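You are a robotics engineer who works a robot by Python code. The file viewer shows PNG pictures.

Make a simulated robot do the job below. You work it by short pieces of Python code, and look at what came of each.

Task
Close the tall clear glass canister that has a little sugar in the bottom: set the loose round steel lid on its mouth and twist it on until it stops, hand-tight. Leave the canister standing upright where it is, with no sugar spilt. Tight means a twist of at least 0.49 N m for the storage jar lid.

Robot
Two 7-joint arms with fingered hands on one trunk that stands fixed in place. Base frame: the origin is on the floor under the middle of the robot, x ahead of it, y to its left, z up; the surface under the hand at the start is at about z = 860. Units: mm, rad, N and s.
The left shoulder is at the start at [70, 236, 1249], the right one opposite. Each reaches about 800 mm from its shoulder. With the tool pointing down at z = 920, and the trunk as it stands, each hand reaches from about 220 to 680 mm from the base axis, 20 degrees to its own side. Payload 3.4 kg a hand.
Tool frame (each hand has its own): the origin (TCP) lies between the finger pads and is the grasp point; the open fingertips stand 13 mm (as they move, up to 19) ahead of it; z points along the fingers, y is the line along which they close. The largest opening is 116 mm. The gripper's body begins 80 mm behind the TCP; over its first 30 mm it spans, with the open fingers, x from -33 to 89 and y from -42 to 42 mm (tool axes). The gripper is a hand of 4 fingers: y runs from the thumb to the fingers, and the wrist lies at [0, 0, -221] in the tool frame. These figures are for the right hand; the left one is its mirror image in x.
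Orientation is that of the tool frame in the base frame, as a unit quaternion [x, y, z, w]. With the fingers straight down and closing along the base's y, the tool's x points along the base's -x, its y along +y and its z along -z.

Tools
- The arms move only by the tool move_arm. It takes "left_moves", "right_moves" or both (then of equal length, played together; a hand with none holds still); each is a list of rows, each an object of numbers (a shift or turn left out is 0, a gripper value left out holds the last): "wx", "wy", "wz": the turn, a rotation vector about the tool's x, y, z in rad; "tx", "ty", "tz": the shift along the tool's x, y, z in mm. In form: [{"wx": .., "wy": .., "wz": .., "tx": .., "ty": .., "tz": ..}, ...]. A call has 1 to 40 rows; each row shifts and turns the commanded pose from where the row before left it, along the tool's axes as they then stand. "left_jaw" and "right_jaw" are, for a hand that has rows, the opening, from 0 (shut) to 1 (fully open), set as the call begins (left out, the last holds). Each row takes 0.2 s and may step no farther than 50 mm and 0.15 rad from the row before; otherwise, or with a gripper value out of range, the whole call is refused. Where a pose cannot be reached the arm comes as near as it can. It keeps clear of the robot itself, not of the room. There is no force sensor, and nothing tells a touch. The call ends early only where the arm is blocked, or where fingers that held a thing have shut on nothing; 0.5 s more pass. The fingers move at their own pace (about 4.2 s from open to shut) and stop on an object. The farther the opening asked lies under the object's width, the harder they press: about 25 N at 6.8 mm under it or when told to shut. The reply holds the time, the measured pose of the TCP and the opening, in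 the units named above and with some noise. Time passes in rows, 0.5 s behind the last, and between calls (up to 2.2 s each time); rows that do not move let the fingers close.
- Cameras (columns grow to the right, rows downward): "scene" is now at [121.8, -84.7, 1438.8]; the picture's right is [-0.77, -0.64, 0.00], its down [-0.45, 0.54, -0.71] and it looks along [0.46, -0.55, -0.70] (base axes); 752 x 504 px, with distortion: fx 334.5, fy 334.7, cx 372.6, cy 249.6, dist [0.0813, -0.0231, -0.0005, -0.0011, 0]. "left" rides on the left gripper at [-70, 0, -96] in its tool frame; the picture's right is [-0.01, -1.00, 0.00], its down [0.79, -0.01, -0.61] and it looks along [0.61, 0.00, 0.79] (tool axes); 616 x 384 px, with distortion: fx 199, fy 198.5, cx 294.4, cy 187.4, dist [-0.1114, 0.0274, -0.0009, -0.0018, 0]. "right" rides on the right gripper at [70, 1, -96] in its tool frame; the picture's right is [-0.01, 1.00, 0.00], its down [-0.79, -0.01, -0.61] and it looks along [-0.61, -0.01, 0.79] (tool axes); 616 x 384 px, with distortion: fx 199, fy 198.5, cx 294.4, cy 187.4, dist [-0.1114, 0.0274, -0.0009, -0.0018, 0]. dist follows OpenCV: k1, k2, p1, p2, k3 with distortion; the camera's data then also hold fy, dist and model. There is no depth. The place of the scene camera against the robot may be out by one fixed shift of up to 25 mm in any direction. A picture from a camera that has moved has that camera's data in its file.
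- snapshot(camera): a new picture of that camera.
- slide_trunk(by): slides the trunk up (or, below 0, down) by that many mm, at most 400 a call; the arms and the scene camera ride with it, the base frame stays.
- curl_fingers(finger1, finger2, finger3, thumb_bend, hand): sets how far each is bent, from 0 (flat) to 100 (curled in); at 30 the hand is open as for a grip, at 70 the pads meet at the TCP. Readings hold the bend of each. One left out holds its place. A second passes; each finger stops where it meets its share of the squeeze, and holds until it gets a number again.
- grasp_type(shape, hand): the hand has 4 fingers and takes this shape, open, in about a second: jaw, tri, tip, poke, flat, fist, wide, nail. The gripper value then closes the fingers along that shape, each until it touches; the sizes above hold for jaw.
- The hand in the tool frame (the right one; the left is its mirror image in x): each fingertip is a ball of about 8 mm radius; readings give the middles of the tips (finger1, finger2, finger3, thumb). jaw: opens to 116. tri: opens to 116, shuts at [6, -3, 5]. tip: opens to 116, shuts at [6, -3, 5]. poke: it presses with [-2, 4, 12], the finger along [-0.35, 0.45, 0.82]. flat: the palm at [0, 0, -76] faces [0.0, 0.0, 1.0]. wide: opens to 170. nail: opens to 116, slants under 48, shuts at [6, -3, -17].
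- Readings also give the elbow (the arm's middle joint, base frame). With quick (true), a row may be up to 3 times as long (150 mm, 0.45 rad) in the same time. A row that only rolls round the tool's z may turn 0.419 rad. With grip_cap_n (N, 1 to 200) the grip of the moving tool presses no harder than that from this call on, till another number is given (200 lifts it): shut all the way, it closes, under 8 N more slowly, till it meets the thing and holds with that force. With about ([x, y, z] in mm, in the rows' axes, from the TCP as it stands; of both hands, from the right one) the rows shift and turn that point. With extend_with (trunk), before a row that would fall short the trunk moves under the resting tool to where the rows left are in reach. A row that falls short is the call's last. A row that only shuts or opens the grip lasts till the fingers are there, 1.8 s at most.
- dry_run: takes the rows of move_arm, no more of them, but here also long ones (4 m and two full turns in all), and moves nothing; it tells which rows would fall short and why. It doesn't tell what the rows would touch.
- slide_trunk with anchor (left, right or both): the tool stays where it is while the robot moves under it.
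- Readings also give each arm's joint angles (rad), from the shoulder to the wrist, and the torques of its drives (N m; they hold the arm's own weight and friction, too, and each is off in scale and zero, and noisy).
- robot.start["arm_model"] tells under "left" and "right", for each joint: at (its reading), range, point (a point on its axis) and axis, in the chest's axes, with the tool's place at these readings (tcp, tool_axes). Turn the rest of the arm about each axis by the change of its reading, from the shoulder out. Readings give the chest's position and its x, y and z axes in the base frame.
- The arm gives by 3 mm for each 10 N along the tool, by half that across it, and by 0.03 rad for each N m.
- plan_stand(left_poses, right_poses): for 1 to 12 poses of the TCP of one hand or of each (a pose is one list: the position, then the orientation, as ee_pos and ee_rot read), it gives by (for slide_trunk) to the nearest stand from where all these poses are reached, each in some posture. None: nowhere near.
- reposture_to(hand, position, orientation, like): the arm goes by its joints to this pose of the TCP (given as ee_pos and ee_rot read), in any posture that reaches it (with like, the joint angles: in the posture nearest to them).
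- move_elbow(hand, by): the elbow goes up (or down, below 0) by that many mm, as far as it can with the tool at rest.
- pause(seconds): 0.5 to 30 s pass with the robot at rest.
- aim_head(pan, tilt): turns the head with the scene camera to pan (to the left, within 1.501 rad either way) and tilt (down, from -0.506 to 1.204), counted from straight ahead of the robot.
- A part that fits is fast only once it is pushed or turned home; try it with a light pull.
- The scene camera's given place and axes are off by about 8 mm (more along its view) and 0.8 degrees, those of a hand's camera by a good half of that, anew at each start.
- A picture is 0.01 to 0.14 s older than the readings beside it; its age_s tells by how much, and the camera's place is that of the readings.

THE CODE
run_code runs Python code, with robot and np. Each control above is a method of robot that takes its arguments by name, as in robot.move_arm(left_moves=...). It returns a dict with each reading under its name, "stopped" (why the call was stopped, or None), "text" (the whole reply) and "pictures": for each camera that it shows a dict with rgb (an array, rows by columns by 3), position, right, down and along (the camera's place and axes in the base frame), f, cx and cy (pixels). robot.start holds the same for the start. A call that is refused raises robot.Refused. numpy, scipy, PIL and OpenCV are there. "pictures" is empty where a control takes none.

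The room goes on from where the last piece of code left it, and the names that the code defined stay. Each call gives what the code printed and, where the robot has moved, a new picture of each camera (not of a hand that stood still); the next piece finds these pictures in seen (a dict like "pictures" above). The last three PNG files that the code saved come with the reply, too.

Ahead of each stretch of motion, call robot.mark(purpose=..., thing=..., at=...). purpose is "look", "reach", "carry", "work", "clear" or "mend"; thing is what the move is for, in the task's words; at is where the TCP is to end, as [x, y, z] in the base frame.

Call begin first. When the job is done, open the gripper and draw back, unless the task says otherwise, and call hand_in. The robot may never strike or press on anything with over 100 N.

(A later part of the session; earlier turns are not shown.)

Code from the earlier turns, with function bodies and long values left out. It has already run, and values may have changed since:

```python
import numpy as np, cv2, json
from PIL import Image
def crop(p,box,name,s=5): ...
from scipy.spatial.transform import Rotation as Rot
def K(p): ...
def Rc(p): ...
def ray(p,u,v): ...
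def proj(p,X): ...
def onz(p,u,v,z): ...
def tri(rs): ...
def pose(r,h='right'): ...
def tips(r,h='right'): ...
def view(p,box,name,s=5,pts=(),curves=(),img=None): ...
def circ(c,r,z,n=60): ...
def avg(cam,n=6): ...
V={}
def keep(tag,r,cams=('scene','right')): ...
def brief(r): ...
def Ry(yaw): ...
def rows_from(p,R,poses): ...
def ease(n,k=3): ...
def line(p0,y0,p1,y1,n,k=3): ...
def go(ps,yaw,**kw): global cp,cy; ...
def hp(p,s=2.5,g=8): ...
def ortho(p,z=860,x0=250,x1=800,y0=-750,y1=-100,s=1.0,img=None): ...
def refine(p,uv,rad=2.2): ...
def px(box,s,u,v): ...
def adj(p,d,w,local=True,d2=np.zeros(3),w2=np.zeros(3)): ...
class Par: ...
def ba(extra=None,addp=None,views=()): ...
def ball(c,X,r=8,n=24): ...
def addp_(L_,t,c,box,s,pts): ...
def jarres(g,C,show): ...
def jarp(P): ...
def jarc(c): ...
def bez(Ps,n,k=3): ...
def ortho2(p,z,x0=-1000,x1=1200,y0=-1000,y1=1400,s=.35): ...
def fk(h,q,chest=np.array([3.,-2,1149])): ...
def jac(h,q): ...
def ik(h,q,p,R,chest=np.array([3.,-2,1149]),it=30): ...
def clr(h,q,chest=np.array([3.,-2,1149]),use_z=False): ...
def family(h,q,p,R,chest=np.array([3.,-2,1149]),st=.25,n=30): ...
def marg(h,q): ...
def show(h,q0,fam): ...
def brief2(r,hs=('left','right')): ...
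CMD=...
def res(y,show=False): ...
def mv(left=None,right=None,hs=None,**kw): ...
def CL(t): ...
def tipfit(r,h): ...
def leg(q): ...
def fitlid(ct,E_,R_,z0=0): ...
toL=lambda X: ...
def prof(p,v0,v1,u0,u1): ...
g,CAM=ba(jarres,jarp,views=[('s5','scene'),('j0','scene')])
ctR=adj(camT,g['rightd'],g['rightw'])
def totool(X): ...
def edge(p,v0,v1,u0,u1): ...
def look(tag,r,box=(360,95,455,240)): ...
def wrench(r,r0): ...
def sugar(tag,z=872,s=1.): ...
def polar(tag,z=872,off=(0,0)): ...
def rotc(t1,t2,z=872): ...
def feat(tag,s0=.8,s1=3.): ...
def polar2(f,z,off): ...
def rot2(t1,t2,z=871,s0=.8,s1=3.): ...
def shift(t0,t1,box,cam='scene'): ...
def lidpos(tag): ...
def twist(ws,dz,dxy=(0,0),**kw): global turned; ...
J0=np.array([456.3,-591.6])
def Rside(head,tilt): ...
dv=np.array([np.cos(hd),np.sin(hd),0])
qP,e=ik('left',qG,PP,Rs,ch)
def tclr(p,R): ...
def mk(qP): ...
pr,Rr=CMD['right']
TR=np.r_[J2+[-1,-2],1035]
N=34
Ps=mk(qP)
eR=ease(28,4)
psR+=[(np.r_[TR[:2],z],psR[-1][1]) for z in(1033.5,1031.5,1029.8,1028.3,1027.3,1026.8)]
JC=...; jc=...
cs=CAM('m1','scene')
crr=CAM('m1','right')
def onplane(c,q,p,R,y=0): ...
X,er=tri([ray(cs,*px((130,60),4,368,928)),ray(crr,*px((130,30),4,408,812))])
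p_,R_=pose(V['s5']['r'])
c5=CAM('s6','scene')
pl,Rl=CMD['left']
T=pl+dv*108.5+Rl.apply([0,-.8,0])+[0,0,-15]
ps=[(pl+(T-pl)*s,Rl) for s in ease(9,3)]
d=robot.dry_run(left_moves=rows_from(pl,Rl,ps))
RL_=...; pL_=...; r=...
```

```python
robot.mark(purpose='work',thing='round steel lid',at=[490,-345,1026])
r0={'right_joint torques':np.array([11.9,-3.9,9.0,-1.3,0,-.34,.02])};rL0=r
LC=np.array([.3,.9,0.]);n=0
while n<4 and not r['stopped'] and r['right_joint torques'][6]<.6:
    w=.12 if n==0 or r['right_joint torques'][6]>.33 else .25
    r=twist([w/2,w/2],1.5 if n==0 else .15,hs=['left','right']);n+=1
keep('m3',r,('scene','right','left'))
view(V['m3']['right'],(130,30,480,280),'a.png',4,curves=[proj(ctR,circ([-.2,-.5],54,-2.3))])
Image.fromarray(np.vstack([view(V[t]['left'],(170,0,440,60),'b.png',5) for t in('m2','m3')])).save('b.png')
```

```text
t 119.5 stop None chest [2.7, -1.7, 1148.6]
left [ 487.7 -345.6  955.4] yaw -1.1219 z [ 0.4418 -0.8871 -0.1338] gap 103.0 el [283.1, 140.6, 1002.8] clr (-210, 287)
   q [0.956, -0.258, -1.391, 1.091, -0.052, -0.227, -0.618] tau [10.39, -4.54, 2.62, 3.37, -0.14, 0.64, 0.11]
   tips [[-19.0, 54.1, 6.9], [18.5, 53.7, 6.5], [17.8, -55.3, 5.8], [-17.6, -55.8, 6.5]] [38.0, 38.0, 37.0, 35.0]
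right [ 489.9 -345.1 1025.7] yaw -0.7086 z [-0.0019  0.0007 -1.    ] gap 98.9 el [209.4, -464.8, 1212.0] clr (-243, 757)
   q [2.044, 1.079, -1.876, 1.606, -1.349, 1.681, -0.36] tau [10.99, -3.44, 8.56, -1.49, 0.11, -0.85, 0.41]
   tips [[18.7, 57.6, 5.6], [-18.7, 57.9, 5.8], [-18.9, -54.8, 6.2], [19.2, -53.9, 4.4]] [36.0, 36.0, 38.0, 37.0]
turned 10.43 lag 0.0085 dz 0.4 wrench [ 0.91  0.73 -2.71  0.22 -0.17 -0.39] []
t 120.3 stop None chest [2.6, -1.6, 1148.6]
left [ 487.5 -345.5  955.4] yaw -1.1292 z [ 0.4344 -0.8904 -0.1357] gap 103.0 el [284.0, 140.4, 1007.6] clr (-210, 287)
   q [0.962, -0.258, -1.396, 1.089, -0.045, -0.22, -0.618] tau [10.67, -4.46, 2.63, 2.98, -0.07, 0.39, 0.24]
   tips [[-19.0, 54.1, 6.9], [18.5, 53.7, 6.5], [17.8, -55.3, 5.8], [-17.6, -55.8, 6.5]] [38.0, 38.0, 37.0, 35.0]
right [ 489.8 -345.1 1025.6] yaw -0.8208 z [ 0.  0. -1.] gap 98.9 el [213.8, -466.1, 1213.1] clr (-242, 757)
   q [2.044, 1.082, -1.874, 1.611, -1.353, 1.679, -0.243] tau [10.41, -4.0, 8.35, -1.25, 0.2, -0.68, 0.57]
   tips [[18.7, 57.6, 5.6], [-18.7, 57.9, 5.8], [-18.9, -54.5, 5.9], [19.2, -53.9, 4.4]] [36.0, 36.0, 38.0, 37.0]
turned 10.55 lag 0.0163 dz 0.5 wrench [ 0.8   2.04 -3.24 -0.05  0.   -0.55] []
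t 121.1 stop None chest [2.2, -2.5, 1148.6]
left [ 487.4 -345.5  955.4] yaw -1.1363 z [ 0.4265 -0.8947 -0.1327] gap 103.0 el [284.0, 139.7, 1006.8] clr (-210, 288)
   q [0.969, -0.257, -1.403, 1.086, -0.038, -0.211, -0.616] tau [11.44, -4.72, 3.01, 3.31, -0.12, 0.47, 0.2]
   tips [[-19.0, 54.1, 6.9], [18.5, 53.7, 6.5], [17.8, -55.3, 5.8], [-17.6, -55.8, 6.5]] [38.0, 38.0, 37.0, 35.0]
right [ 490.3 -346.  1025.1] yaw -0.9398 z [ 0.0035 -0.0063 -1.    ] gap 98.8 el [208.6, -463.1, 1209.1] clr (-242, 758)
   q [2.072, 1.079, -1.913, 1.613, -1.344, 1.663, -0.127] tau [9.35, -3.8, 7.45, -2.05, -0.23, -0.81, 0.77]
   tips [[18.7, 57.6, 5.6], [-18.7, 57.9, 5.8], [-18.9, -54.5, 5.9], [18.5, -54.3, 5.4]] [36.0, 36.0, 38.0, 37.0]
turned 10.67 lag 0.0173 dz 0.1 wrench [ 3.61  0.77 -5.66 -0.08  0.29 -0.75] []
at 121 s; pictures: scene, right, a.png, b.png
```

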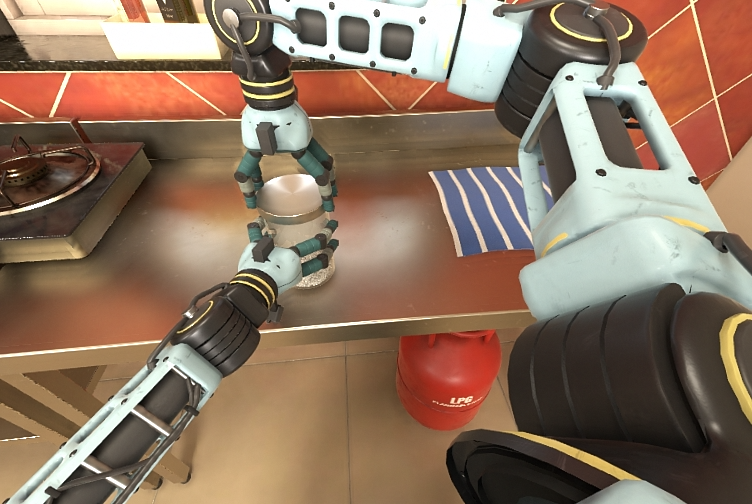

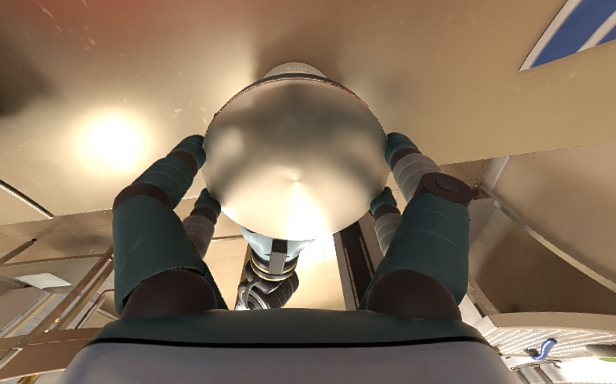

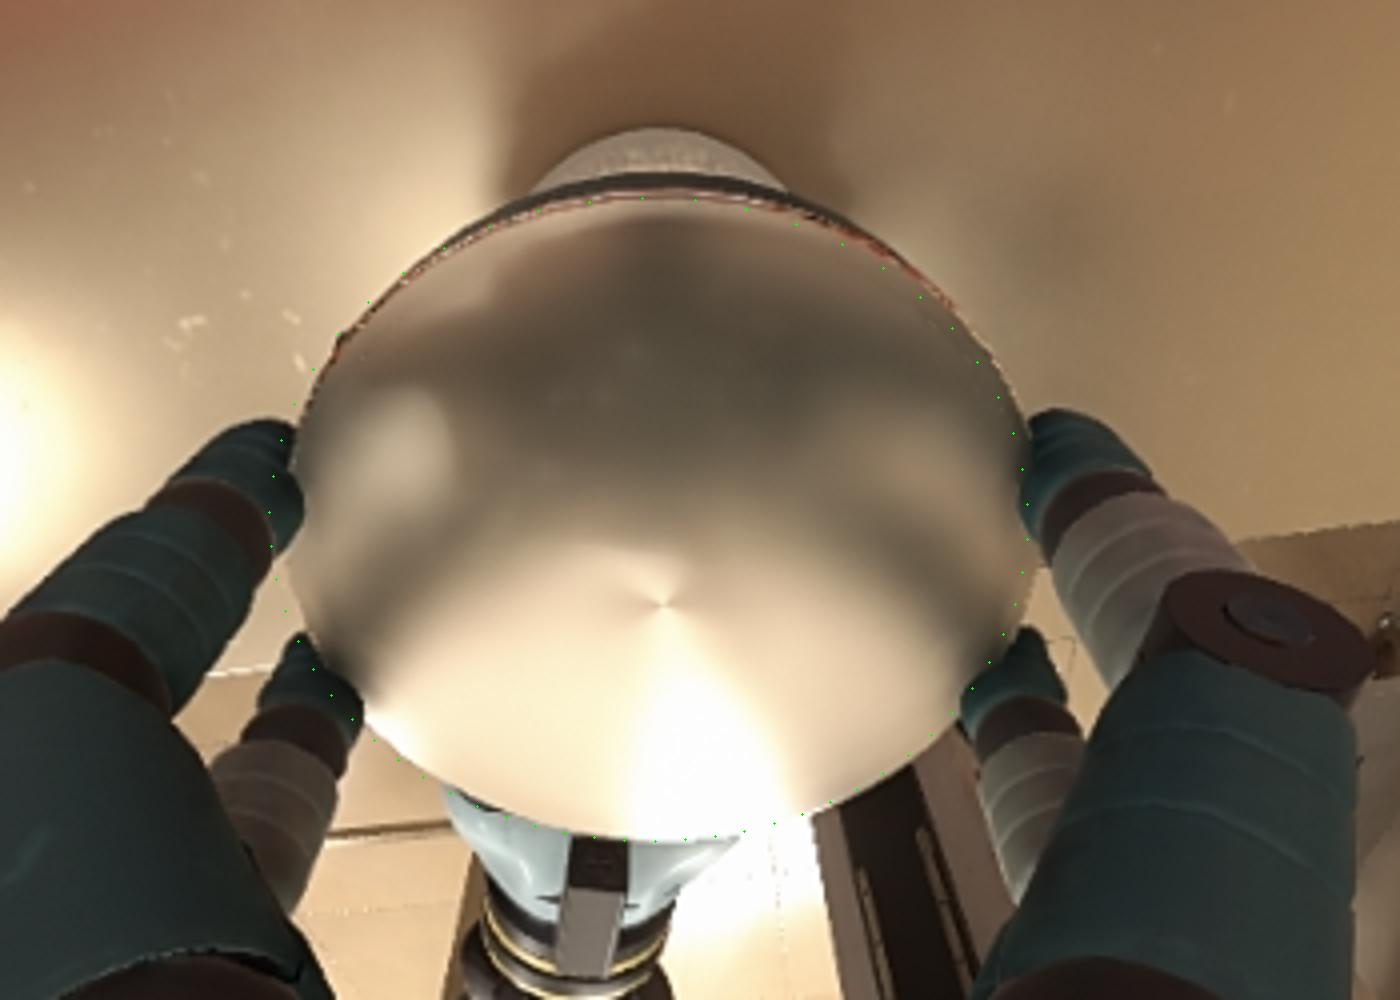

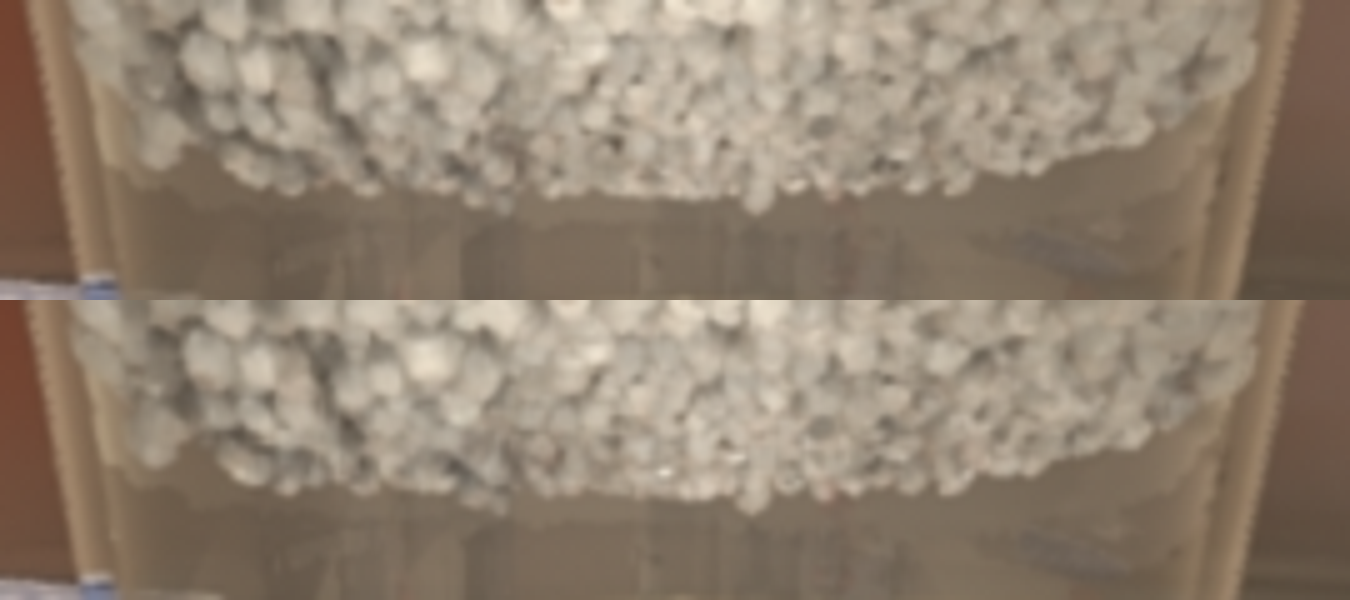

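```python
r=twist([.06,.06],.1,hs=['left','right'])
keep('m4',r,('scene','right','left'))
view(V['m4']['right'],(130,30,480,280),'a.png',4,curves=[proj(ctR,circ([-.2,-.5],54,-2.3))])
Image.fromarray(np.vstack([view(V[t]['left'],(170,0,440,60),'b.png',5) for t in('m3','m4')])).save('b.png')
```

```text
t 121.8 stop None chest [2.2, -2.4, 1148.5]
left [ 487.5 -345.4  955.4] yaw -1.1384 z [ 0.4282 -0.8936 -0.1346] gap 103.0 el [286.5, 139.2, 1007.6] clr (-210, 288)
   q [0.972, -0.257, -1.407, 1.084, -0.033, -0.206, -0.614] tau [11.18, -4.84, 3.23, 3.23, -0.15, 0.42, 0.27]
   tips [[-19.0, 54.1, 6.9], [19.3, 55.0, 6.5], [17.8, -55.3, 5.8], [-17.6, -55.8, 6.5]] [38.0, 38.0, 37.0, 35.0]
right [ 490.4 -346.2 1025. ] yaw -1.0500 z [-0.001  -0.0017 -1.    ] gap 98.7 el [209.2, -464.0, 1211.8] clr (-241, 758)
   q [2.068, 1.079, -1.911, 1.607, -1.34, 1.665, -0.021] tau [9.26, -3.12, 7.17, -1.78, -0.18, -0.86, 0.9]
   tips [[18.7, 57.6, 5.6], [-18.7, 57.9, 5.8], [-18.9, -54.5, 5.9], [18.5, -54.3, 5.4]] [36.0, 36.0, 38.0, 37.0]
turned 10.79 lag 0.0272 dz 0.1 wrench [ 1.89  0.76 -6.73 -0.   -0.09 -0.88] []
at 122 s; pictures: scene, right, a.png, b.png
```

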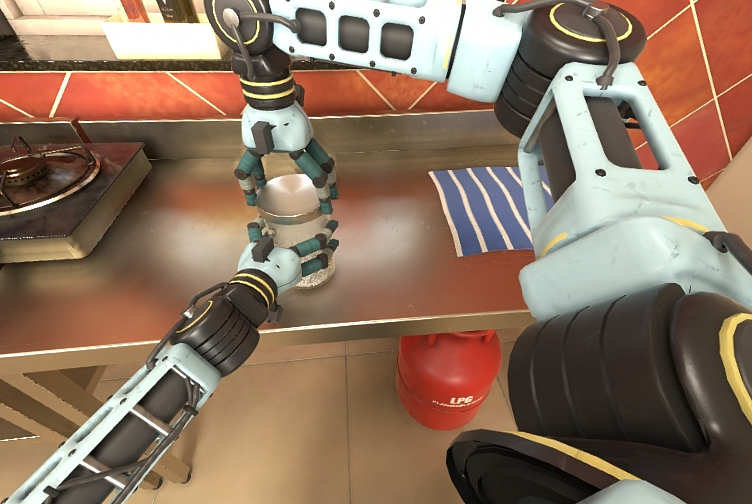

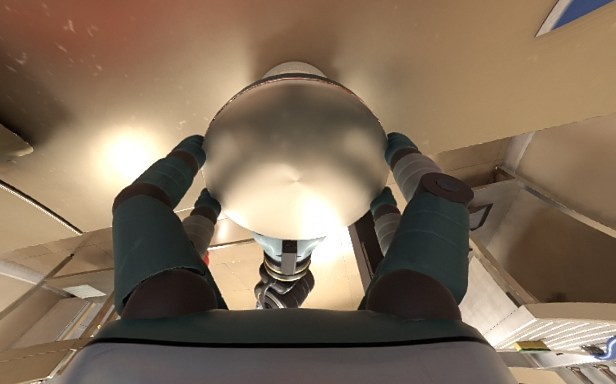

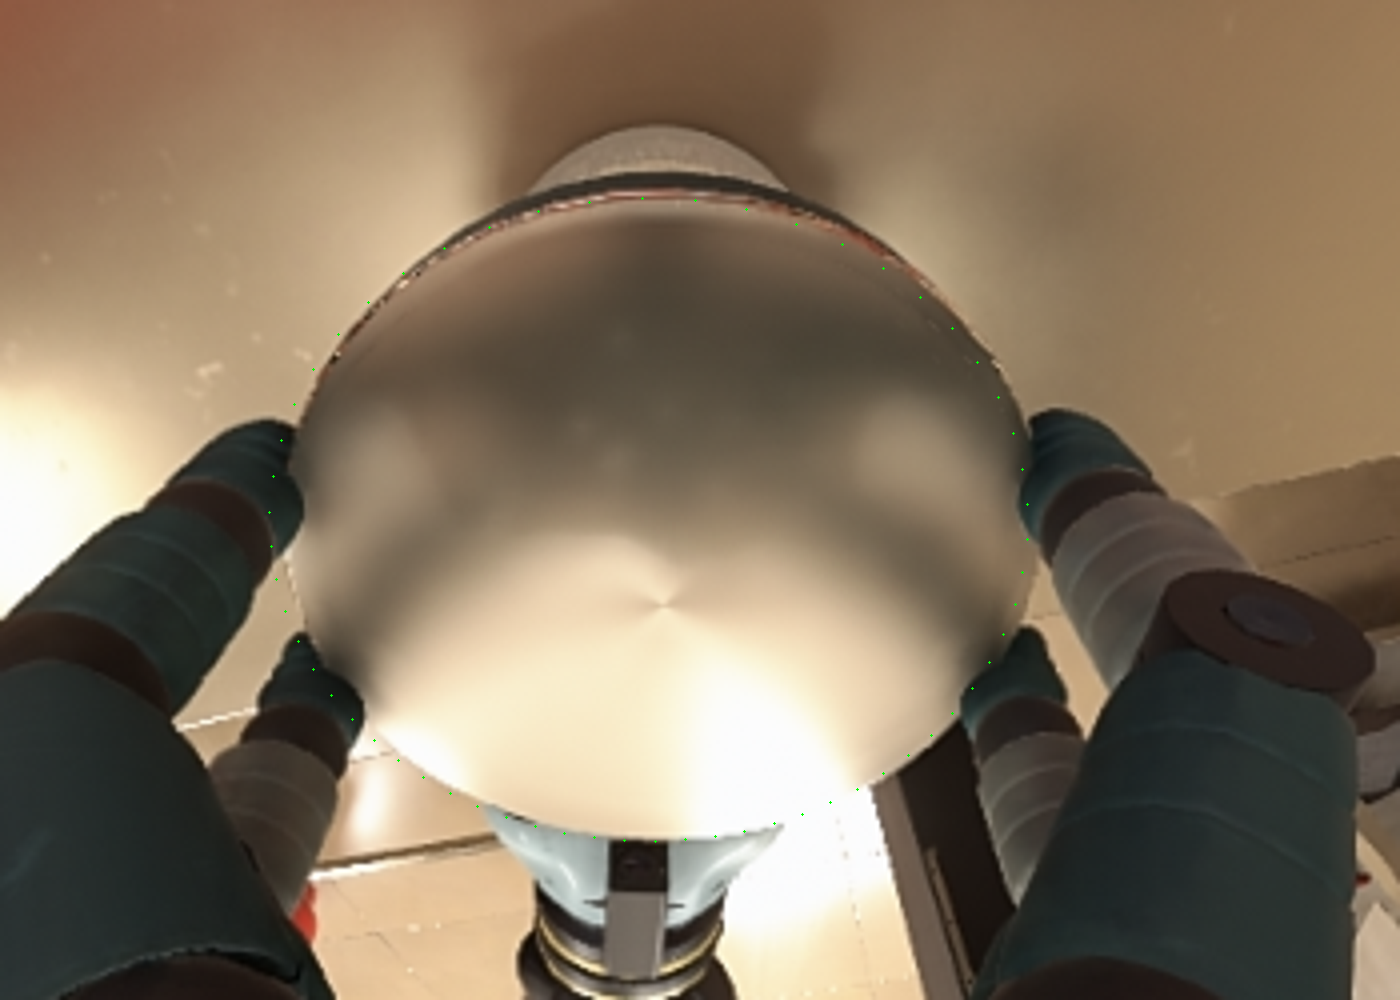

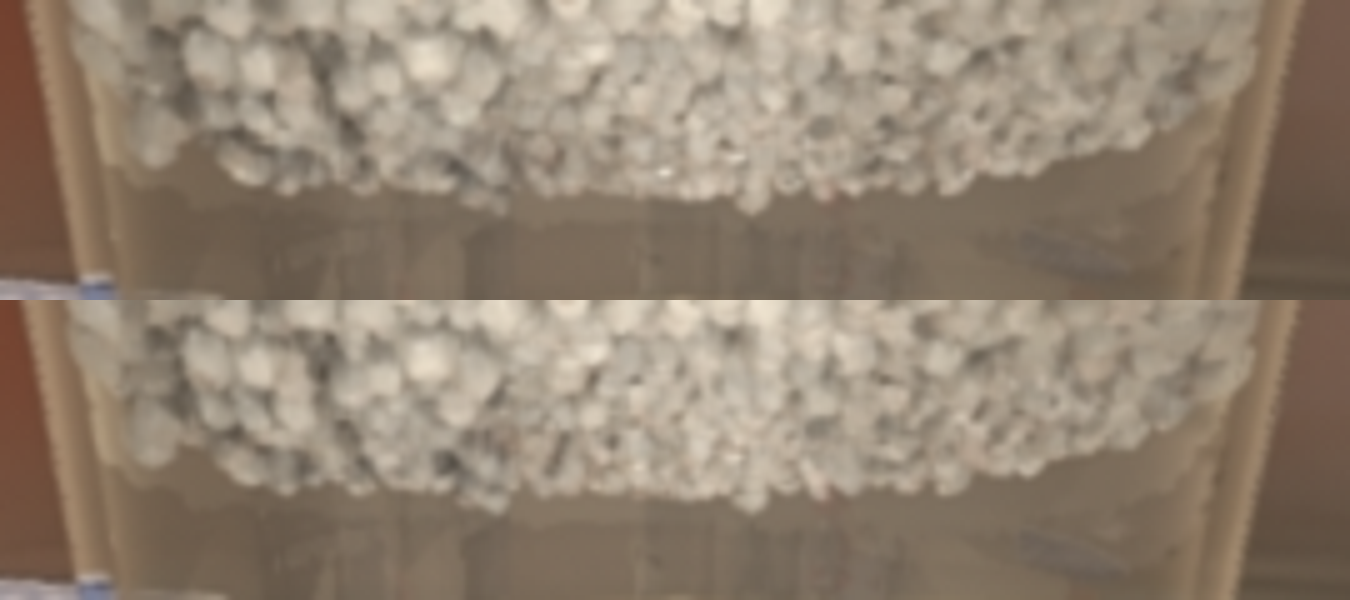

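```python
for a,b,x in(('k0','k1',27),('k1','k2',127),('k2','k3',42),('k3','k4',42),('k4','k5',42),('k5','m0',0)): print(a,b,'hand',x,*rot2(a,b))
pl,Rl=CMD['left'];TLb=pl-dv*150+[0,0,35]
psL=[(p,Rl) for p in bez([pl,pl-dv*80+[0,0,3],TLb],9,3)]
print(robot.dry_run(left_moves=rows_from(pl,Rl,psL))['text'])
pr,Rr=CMD['right'];print(pr)
print(robot.dry_run(right_moves=rows_from(pr,Rr,[(pr+[0,0,11],Rr),(np.r_[J0,1036],Rr),(np.r_[J0,1026],Rr),(np.r_[J0,1080],Rr),(np.array([420,-490,1120]),Rr)]))['text'])
```

```text
k0 k1 hand 27 [(0, 0.34, (2, -1)), (32, 0.22, (-1, 3)), (-96, 0.21, (-2, -3))] at0 0.34
k1 k2 hand 127 [(0, 0.3, (1, -3)), (64, 0.25, (2, 2)), (118, 0.24, (1, -3))] at0 0.30
k2 k3 hand 42 [(-98, 0.22, (-3, 3)), (-178, 0.21, (2, -2)), (-156, 0.17, (-3, 3))] at0 -0.03
k3 k4 hand 42 [(34, 0.27, (0, -3)), (-142, 0.25, (-3, -1)), (-60, 0.23, (-2, -3))] at0 0.11
k4 k5 hand 42 [(0, 0.38, (3, 2)), (42, 0.22, (2, 3)), (-46, 0.19, (3, -3))] at0 0.38
k5 m0 hand 0 [(32, 0.25, (-3, -3)), (82, 0.2, (2, 0)), (72, 0.19, (3, 3))] at0 -0.02
every row is in reach
left fingertips at the last pose, as now bent (base frame): [[374.0, -240.0, 972.0], [375.0, -245.0, 1009.0], [474.0, -195.0, 1009.0], [472.0, -190.0, 972.0]]
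[ 489.39242143 -347.22229386 1024.9       ]
every row is in reach
right fingertips at the last pose, as now bent (base frame): [[379.0, -533.0, 1113.0], [361.0, -500.0, 1113.0], [459.0, -447.0, 1114.0], [477.0, -480.0, 1114.0]]
at 122 s; pictures: scene
```

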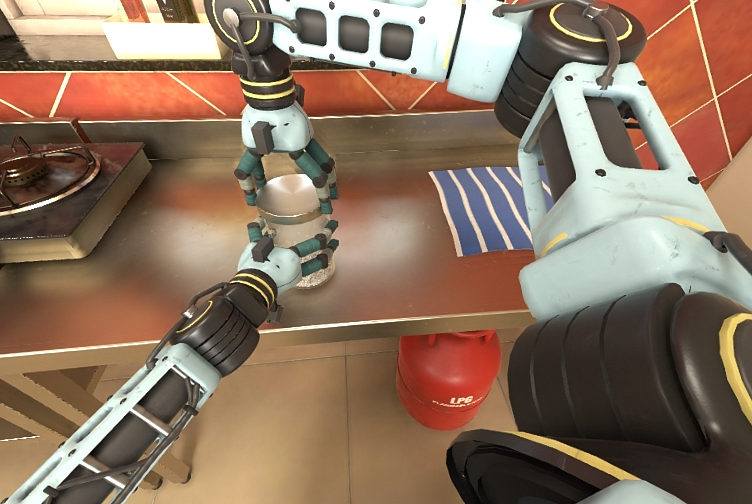

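```python
robot.mark(purpose='clear',thing='glass canister',at=TLb.round().tolist())
r=mv(left=[(pl,Rl)]*3,left_jaw=1.0,hs=['left','right'])
if r['left_finger_gap']>114 and not r['stopped']:
    robot.mark(purpose='carry',thing='glass canister',at=[456,-591,1026])
    A=pr+[0,0,11];B=np.r_[J0-Rr.apply([.5,1.2,0])[:2]+[-1.2,-1.6],1036]
    N=20;exy=np.r_[np.zeros(3),ease(13,4),np.ones(4)]
    zz=np.r_[1027.5,1031,1034,1036,np.full(10,1036.5),1036,1034.5,1032,1029.5,1027.5,1026.3]
    psR=[(np.r_[A[:2]+(B-A)[:2]*s,z],Rr) for s,z in zip(exy,zz)]
    r=mv(left=psL+[psL[-1]]*(N-len(psL)),right=psR);print([k for k in r if 'reach' in k])
    print(wrench(r,{'right_joint torques':np.array([8.86,-5.82,6.8,.02,.03,-.4,.01])}))
    look('n0',r)
```

```text
t 123.2 stop None chest [2.2, -2.7, 1148.5]
left [ 487.6 -346.   955.8] yaw -1.1033 z [ 0.449  -0.8834 -0.1343] gap 116.0 el [282.3, 137.4, 1002.8] clr (-211, 288)
   q [0.948, -0.265, -1.384, 1.091, -0.065, -0.237, -0.62] tau [10.57, -4.14, 3.11, 3.34, -0.3, 0.66, 0.05]
   tips [[-19.8, 65.6, 3.7], [19.2, 65.0, 4.8], [18.2, -66.1, 5.2], [-17.8, -65.4, 5.4]] [30.0, 30.0, 30.0, 29.0]
right [ 490.7 -346.4 1025. ] yaw -1.0750 z [ 0.0017 -0.001  -1.    ] gap 98.3 el [207.2, -461.8, 1216.0] clr (-241, 758)
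   q [2.07, 1.077, -1.913, 1.607, -1.34, 1.665, 0.003] tau [9.63, -3.48, 7.12, -0.93, -0.06, -0.49, 0.1]
   tips [[18.7, 57.6, 5.6], [-18.7, 57.9, 5.8], [-18.9, -54.5, 5.9], [18.5, -54.0, 5.3]] [36.0, 36.0, 38.0, 38.0]
t 127.8 stop None chest [2.2, -2.9, 1148.6]
left [ 418.1 -212.   991.2] yaw -1.1045 z [ 0.4528 -0.8811 -0.1363] gap 116.3 el [284.0, 285.0, 983.4] clr (-68, 287)
   q [0.895, 0.286, -1.396, 1.941, -0.01, -0.538, -0.623] tau [9.96, -2.23, 4.14, 3.27, -0.51, 0.66, 0.08]
   tips [[-19.1, 66.4, 5.8], [19.2, 65.0, 4.8], [18.2, -66.1, 5.2], [-17.8, -65.4, 5.4]] [30.0, 29.0, 30.0, 29.0]
right [ 458.3 -592.6 1025.5] yaw -1.0750 z [ 0.  0. -1.] gap 100.0 el [173.3, -487.2, 1192.5] clr (-391, 759)
   q [2.07, 1.25, -1.927, 1.018, -1.504, 1.749, -0.749] tau [9.08, -6.91, 7.32, -0.36, 0.03, -0.47, -0.02]
   tips [[18.7, 57.6, 5.6], [-18.7, 57.9, 5.8], [-19.0, -55.0, 5.3], [18.5, -54.0, 5.3]] [36.0, 36.0, 38.0, 37.0]
[]
[ 2.08 -1.03  1.87  0.2   0.39  0.03]
cmd [ 455.9 -592.2 1026.3] read [ 458.3 -592.6 1025.5] via cam [ 456.7 -592.2 1025.6] fk [ 455.6 -589.9 1031.2] tipfit [-1.1  1.6 59.2]
at 128 s; pictures: scene, right, left, a.png, b.png
```

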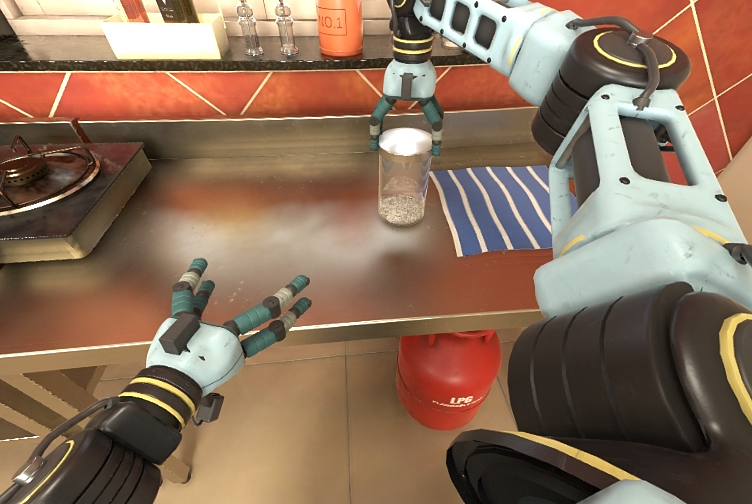

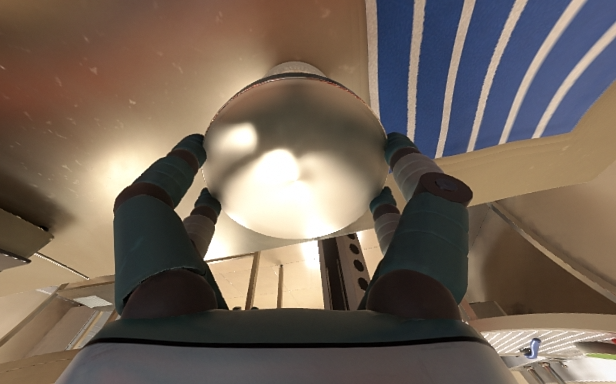

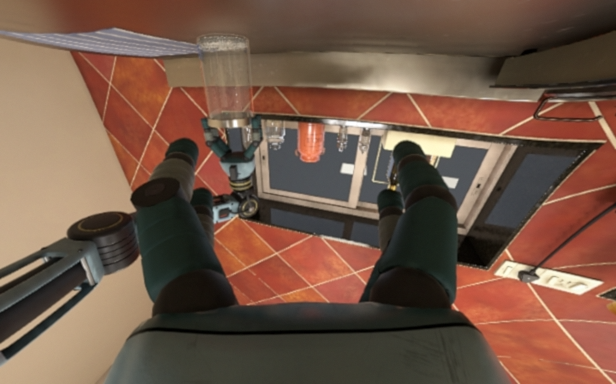

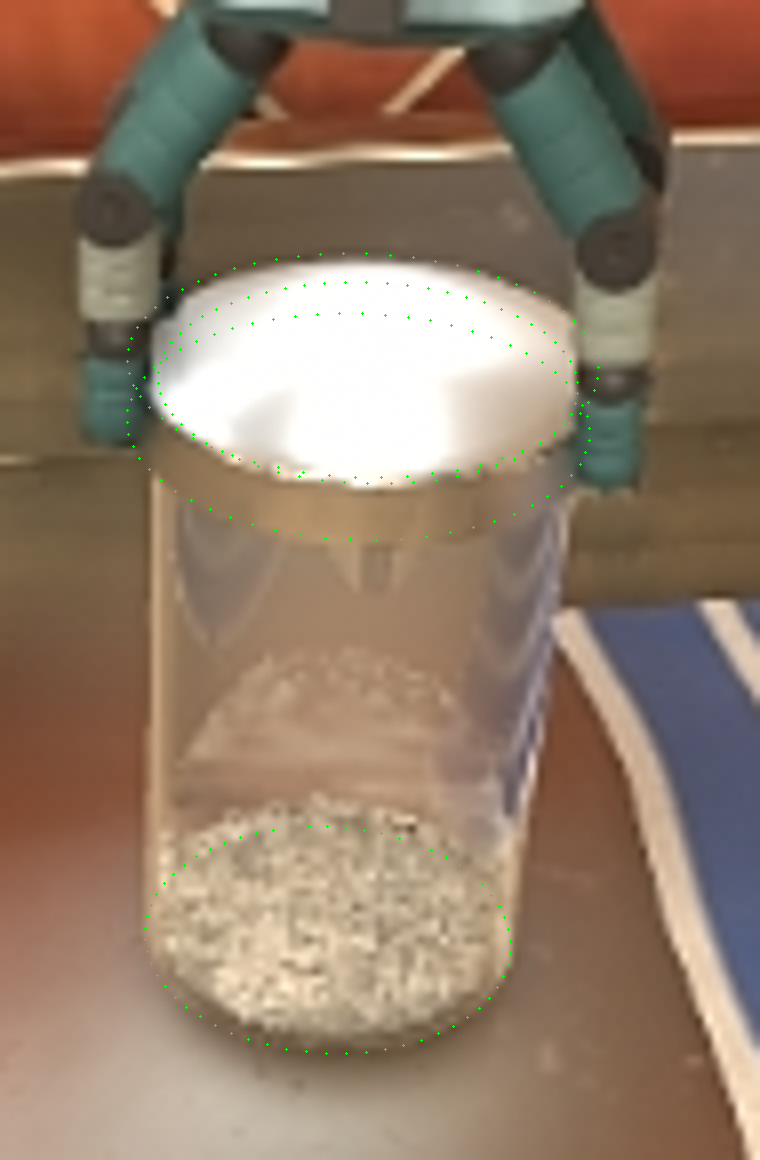

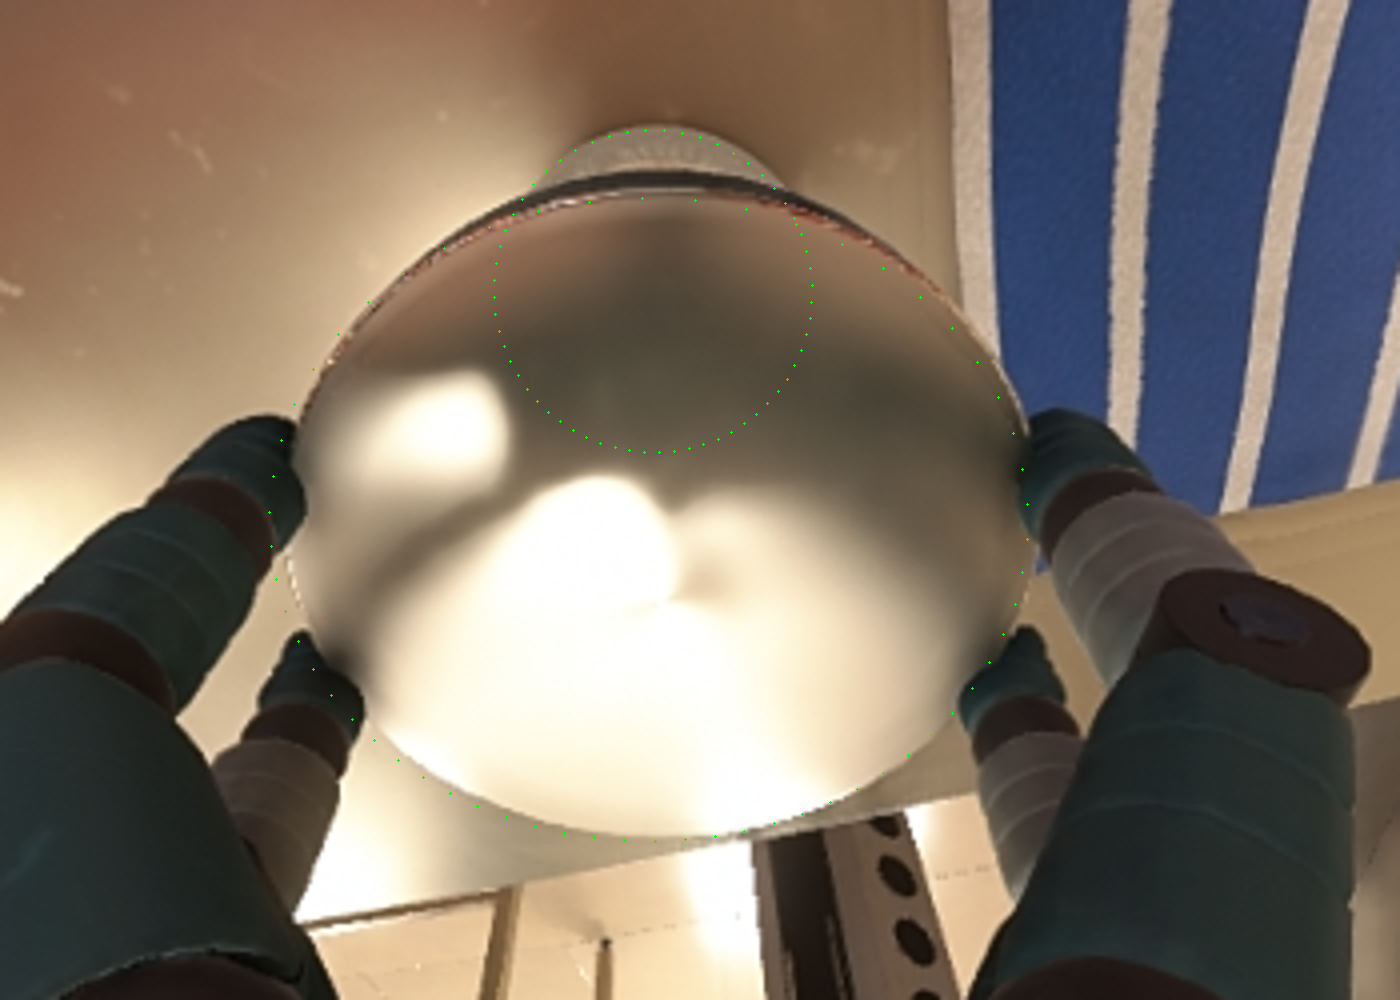

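```python
pr,Rr=CMD['right'];T=np.array([400,-490,1135.])
ps=[(pr,Rr)]*3+[(p,Rr) for p in bez([pr,pr+[0,0,70],pr+[0,0,105],T],10,4)]
d=robot.dry_run(right_moves=rows_from(pr,Rr,ps));print(d['text']);print(np.array([p for p,_ in ps]).round())
if 'every row' in d['text']:
    robot.mark(purpose='clear',thing='glass canister',at=T.tolist())
    r=mv(right=ps[:3],right_jaw=1.0)
    if r['right_finger_gap']>114: r=mv(right=ps[3:],hs=['left','right'])
    keep('z',r,('scene','right','left'))
    c=CAM('z','scene');view(c,(360,110,455,240),'a.png',8,curves=[proj(c,circ(J0,50,863))])
    c=CL('z');Image.fromarray(view(c,(175,20,285,145),'b.png',8)[::-1,::-1]).save('b.png')
    Image.fromarray(np.vstack([V['s1']['scene']['rgb'][:370],V['z']['scene']['rgb'][:370]])).resize((1504,1480),Image.BICUBIC).save('c.png')
```

```text
every row is in reach
right fingertips at the last pose, as now bent (base frame): [[359.0, -534.0, 1128.0], [341.0, -500.0, 1128.0], [440.0, -447.0, 1128.0], [457.0, -481.0, 1129.0]]
[[ 456. -592. 1026.]
 [ 456. -592. 1026.]
 [ 456. -592. 1026.]
 [ 456. -592. 1033.]
 [ 456. -592. 1047.]
 [ 455. -591. 1067.]
 [ 452. -586. 1094.]
 [ 444. -571. 1115.]
 [ 432. -549. 1126.]
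 [ 420. -526. 1132.]
 [ 410. -508. 1134.]
 [ 403. -496. 1135.]
 [ 400. -490. 1135.]]
t 129.1 stop None chest [2.2, -2.7, 1148.5]
right [ 457.1 -591.2 1025.5] yaw -1.0750 z [-0.001  -0.0017 -1.    ] gap 115.5 el [173.3, -487.2, 1192.5] clr (-391, 758)
   q [2.066, 1.25, -1.929, 1.021, -1.506, 1.747, -0.747] tau [9.0, -5.94, 6.89, -0.33, -0.03, -0.42, 0.0]
   tips [[18.8, 65.9, 5.1], [-19.1, 65.6, 4.9], [-19.1, -65.6, 5.4], [18.9, -66.1, 5.5]] [30.0, 30.0, 30.0, 26.0]
t 131.6 stop None chest [1.7, -2.4, 1148.7]
left [ 418.1 -212.   991.4] yaw -1.1045 z [ 0.4528 -0.8811 -0.1363] gap 116.3 el [284.0, 285.0, 983.4] clr (-68, 287)
   q [0.897, 0.284, -1.396, 1.937, -0.01, -0.538, -0.623] tau [9.26, -1.88, 3.57, 2.91, -0.63, 0.54, 0.04]
   tips [[-19.1, 66.4, 5.8], [19.2, 65.0, 4.8], [18.2, -66.1, 5.2], [-17.8, -65.4, 5.4]] [30.0, 29.0, 30.0, 29.0]
right [ 401.2 -489.8 1132.1] yaw -1.0750 z [-0.0003 -0.0045 -1.    ] gap 115.8 el [126.5, -496.5, 1221.6] clr (-279, 758)
   q [2.667, 1.326, -2.213, 1.497, -1.372, 2.014, -0.363] tau [7.38, -9.77, 7.25, -0.95, 0.01, -0.34, -0.05]
   tips [[18.8, 65.9, 5.1], [-19.1, 65.6, 4.9], [-19.1, -65.6, 5.4], [17.3, -66.4, 4.6]] [30.0, 30.0, 30.0, 28.0]
at 132 s; pictures: scene, right, a.png, b.png, c.png
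```

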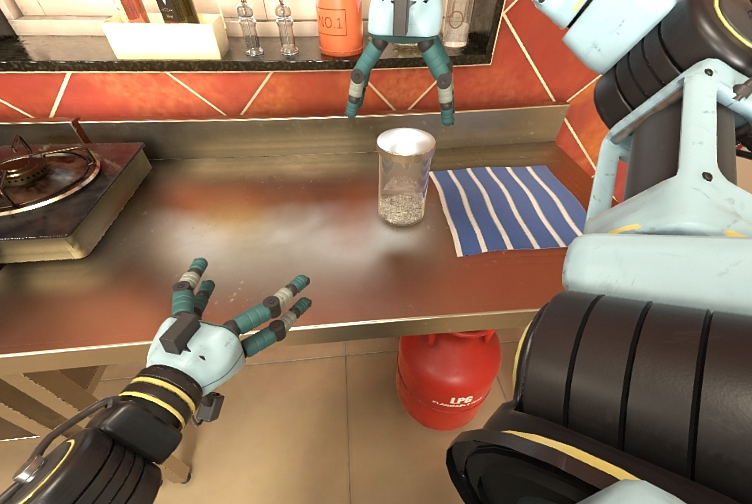

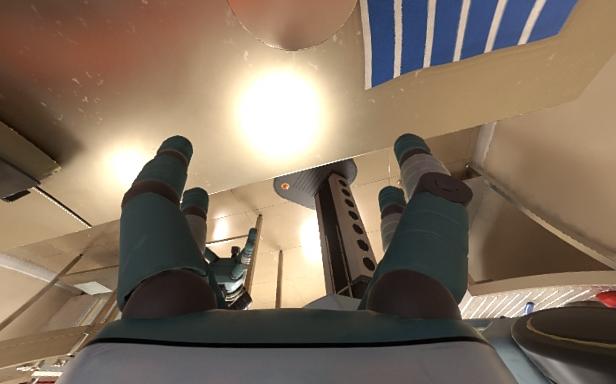

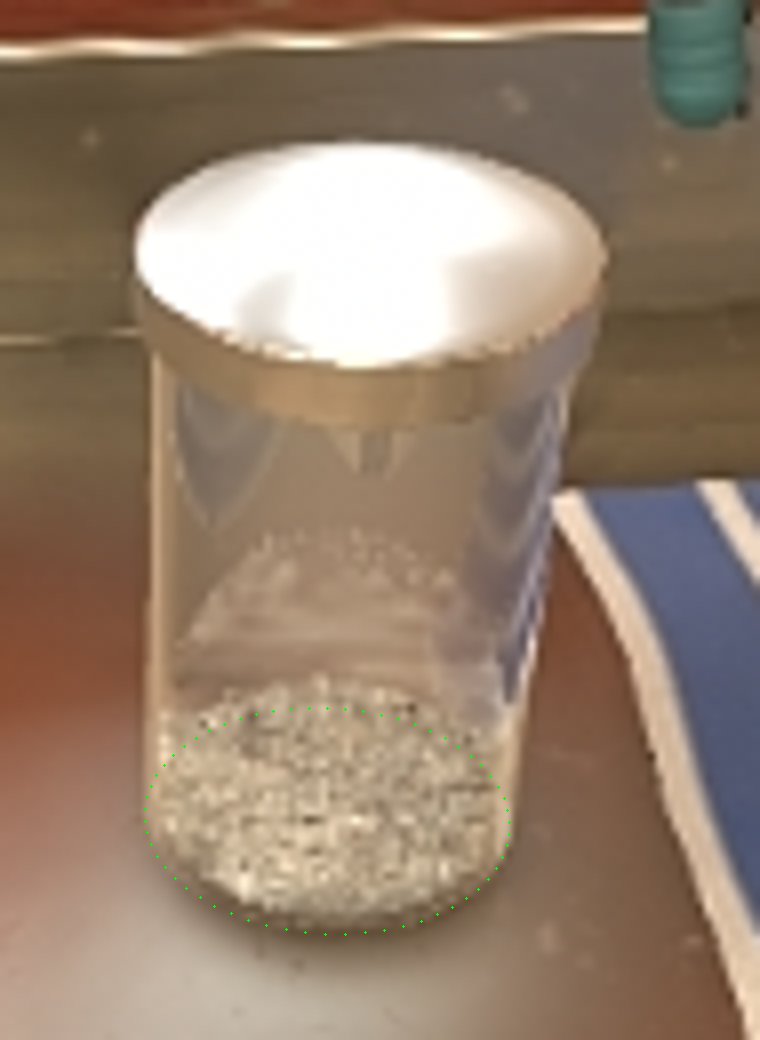

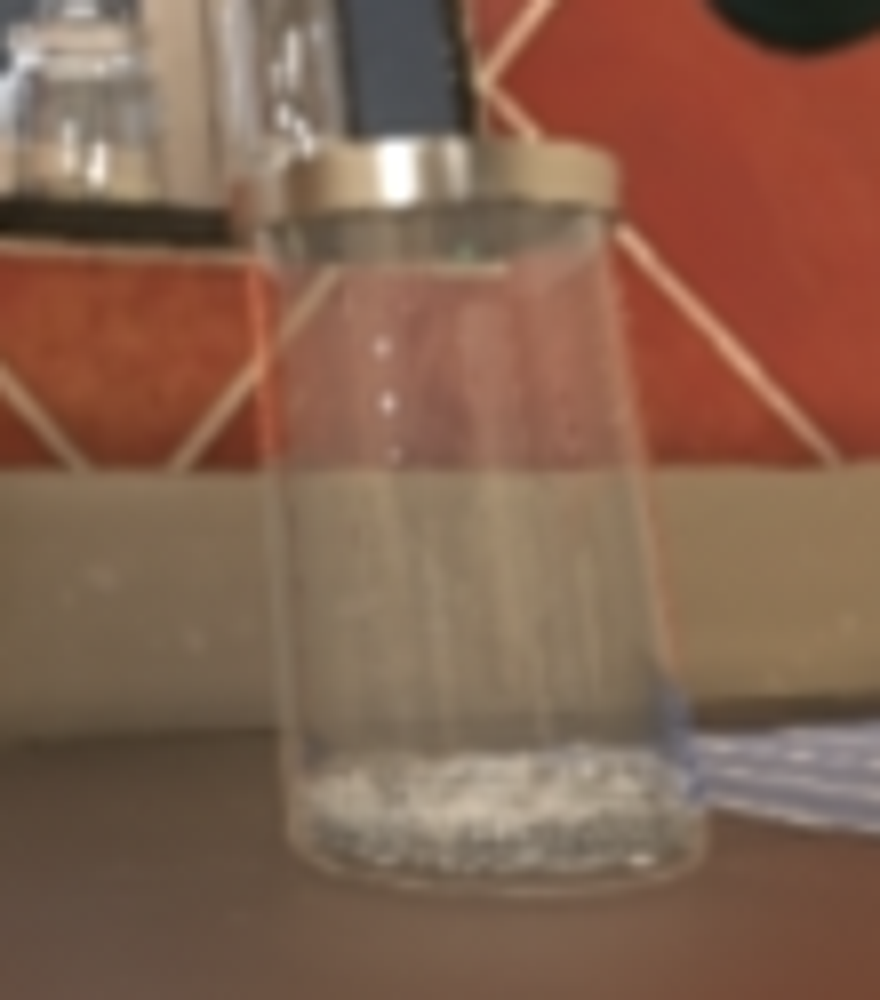

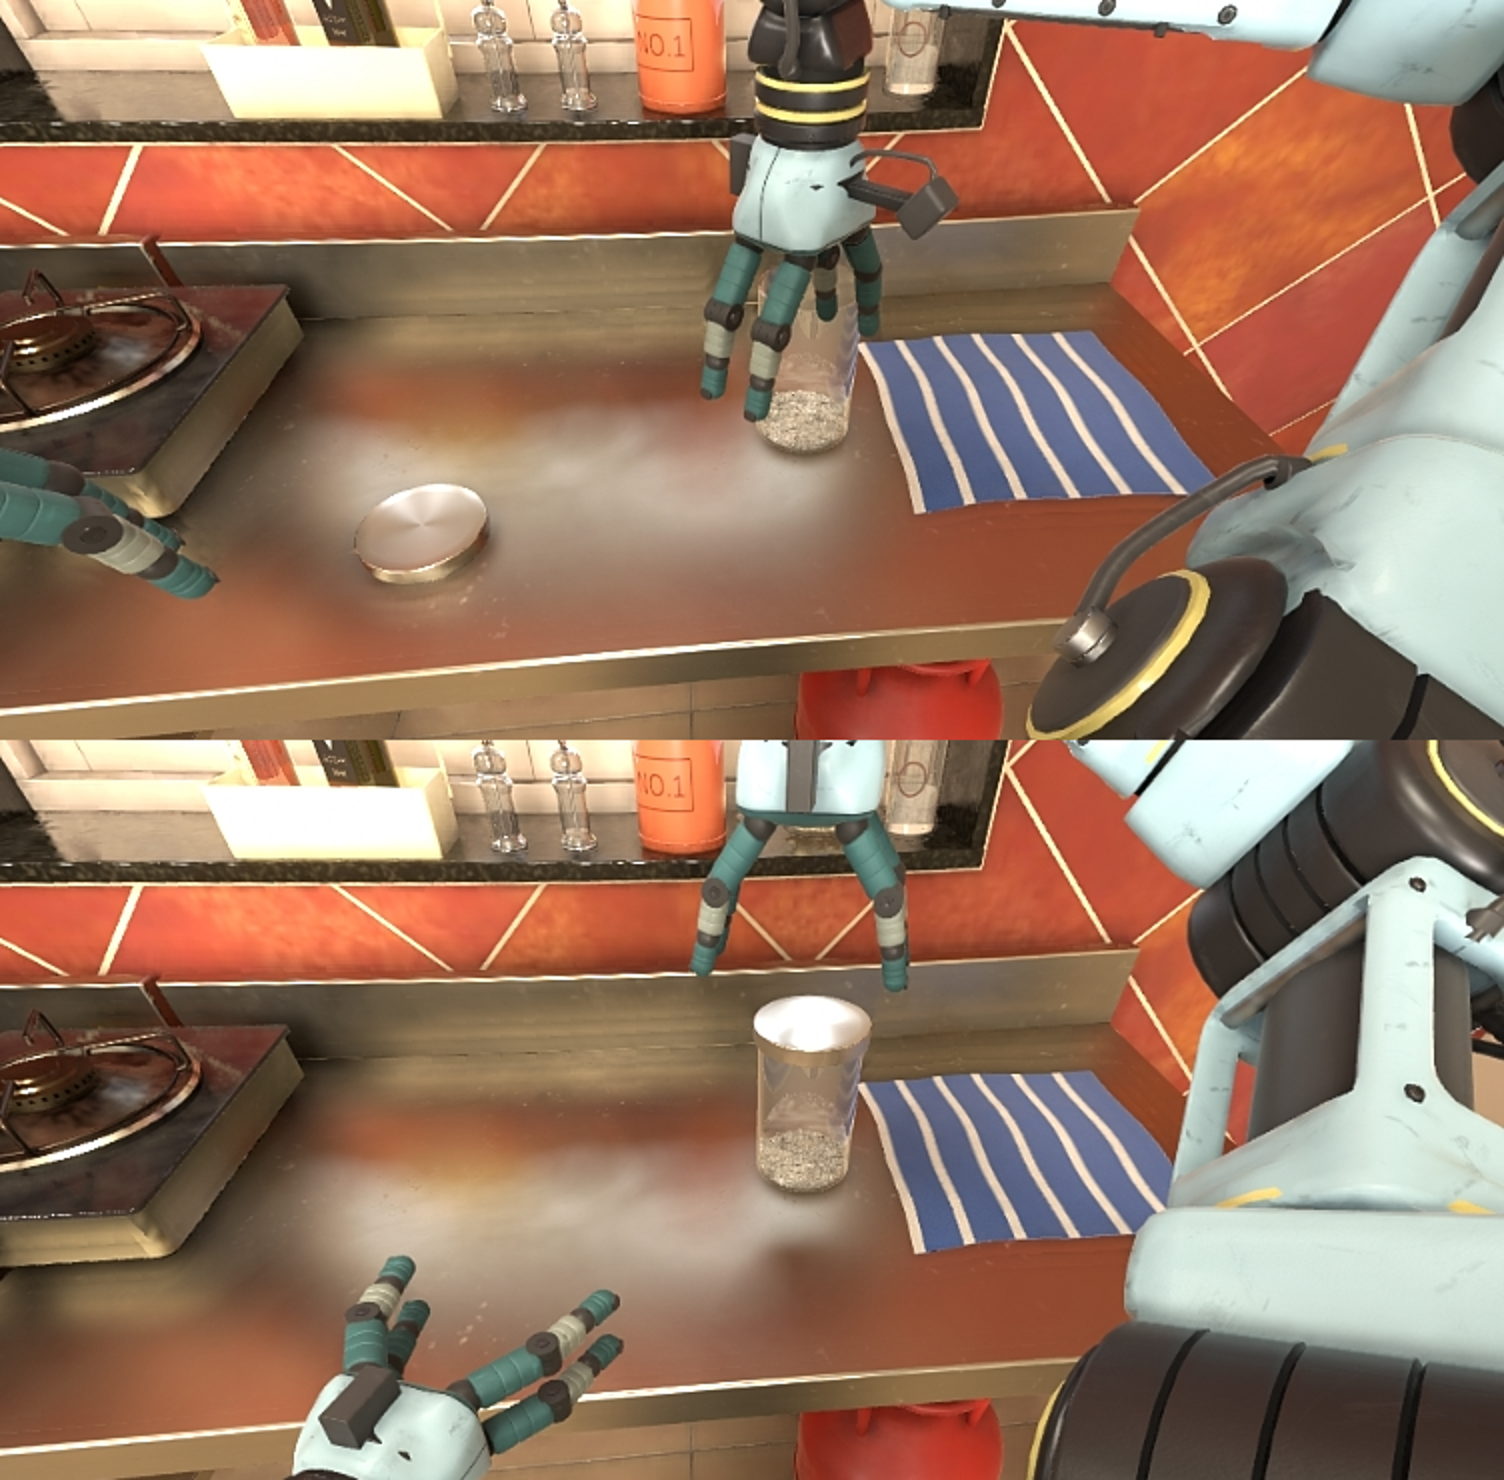

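Request:
hand_in()

```text
Handed in.
```

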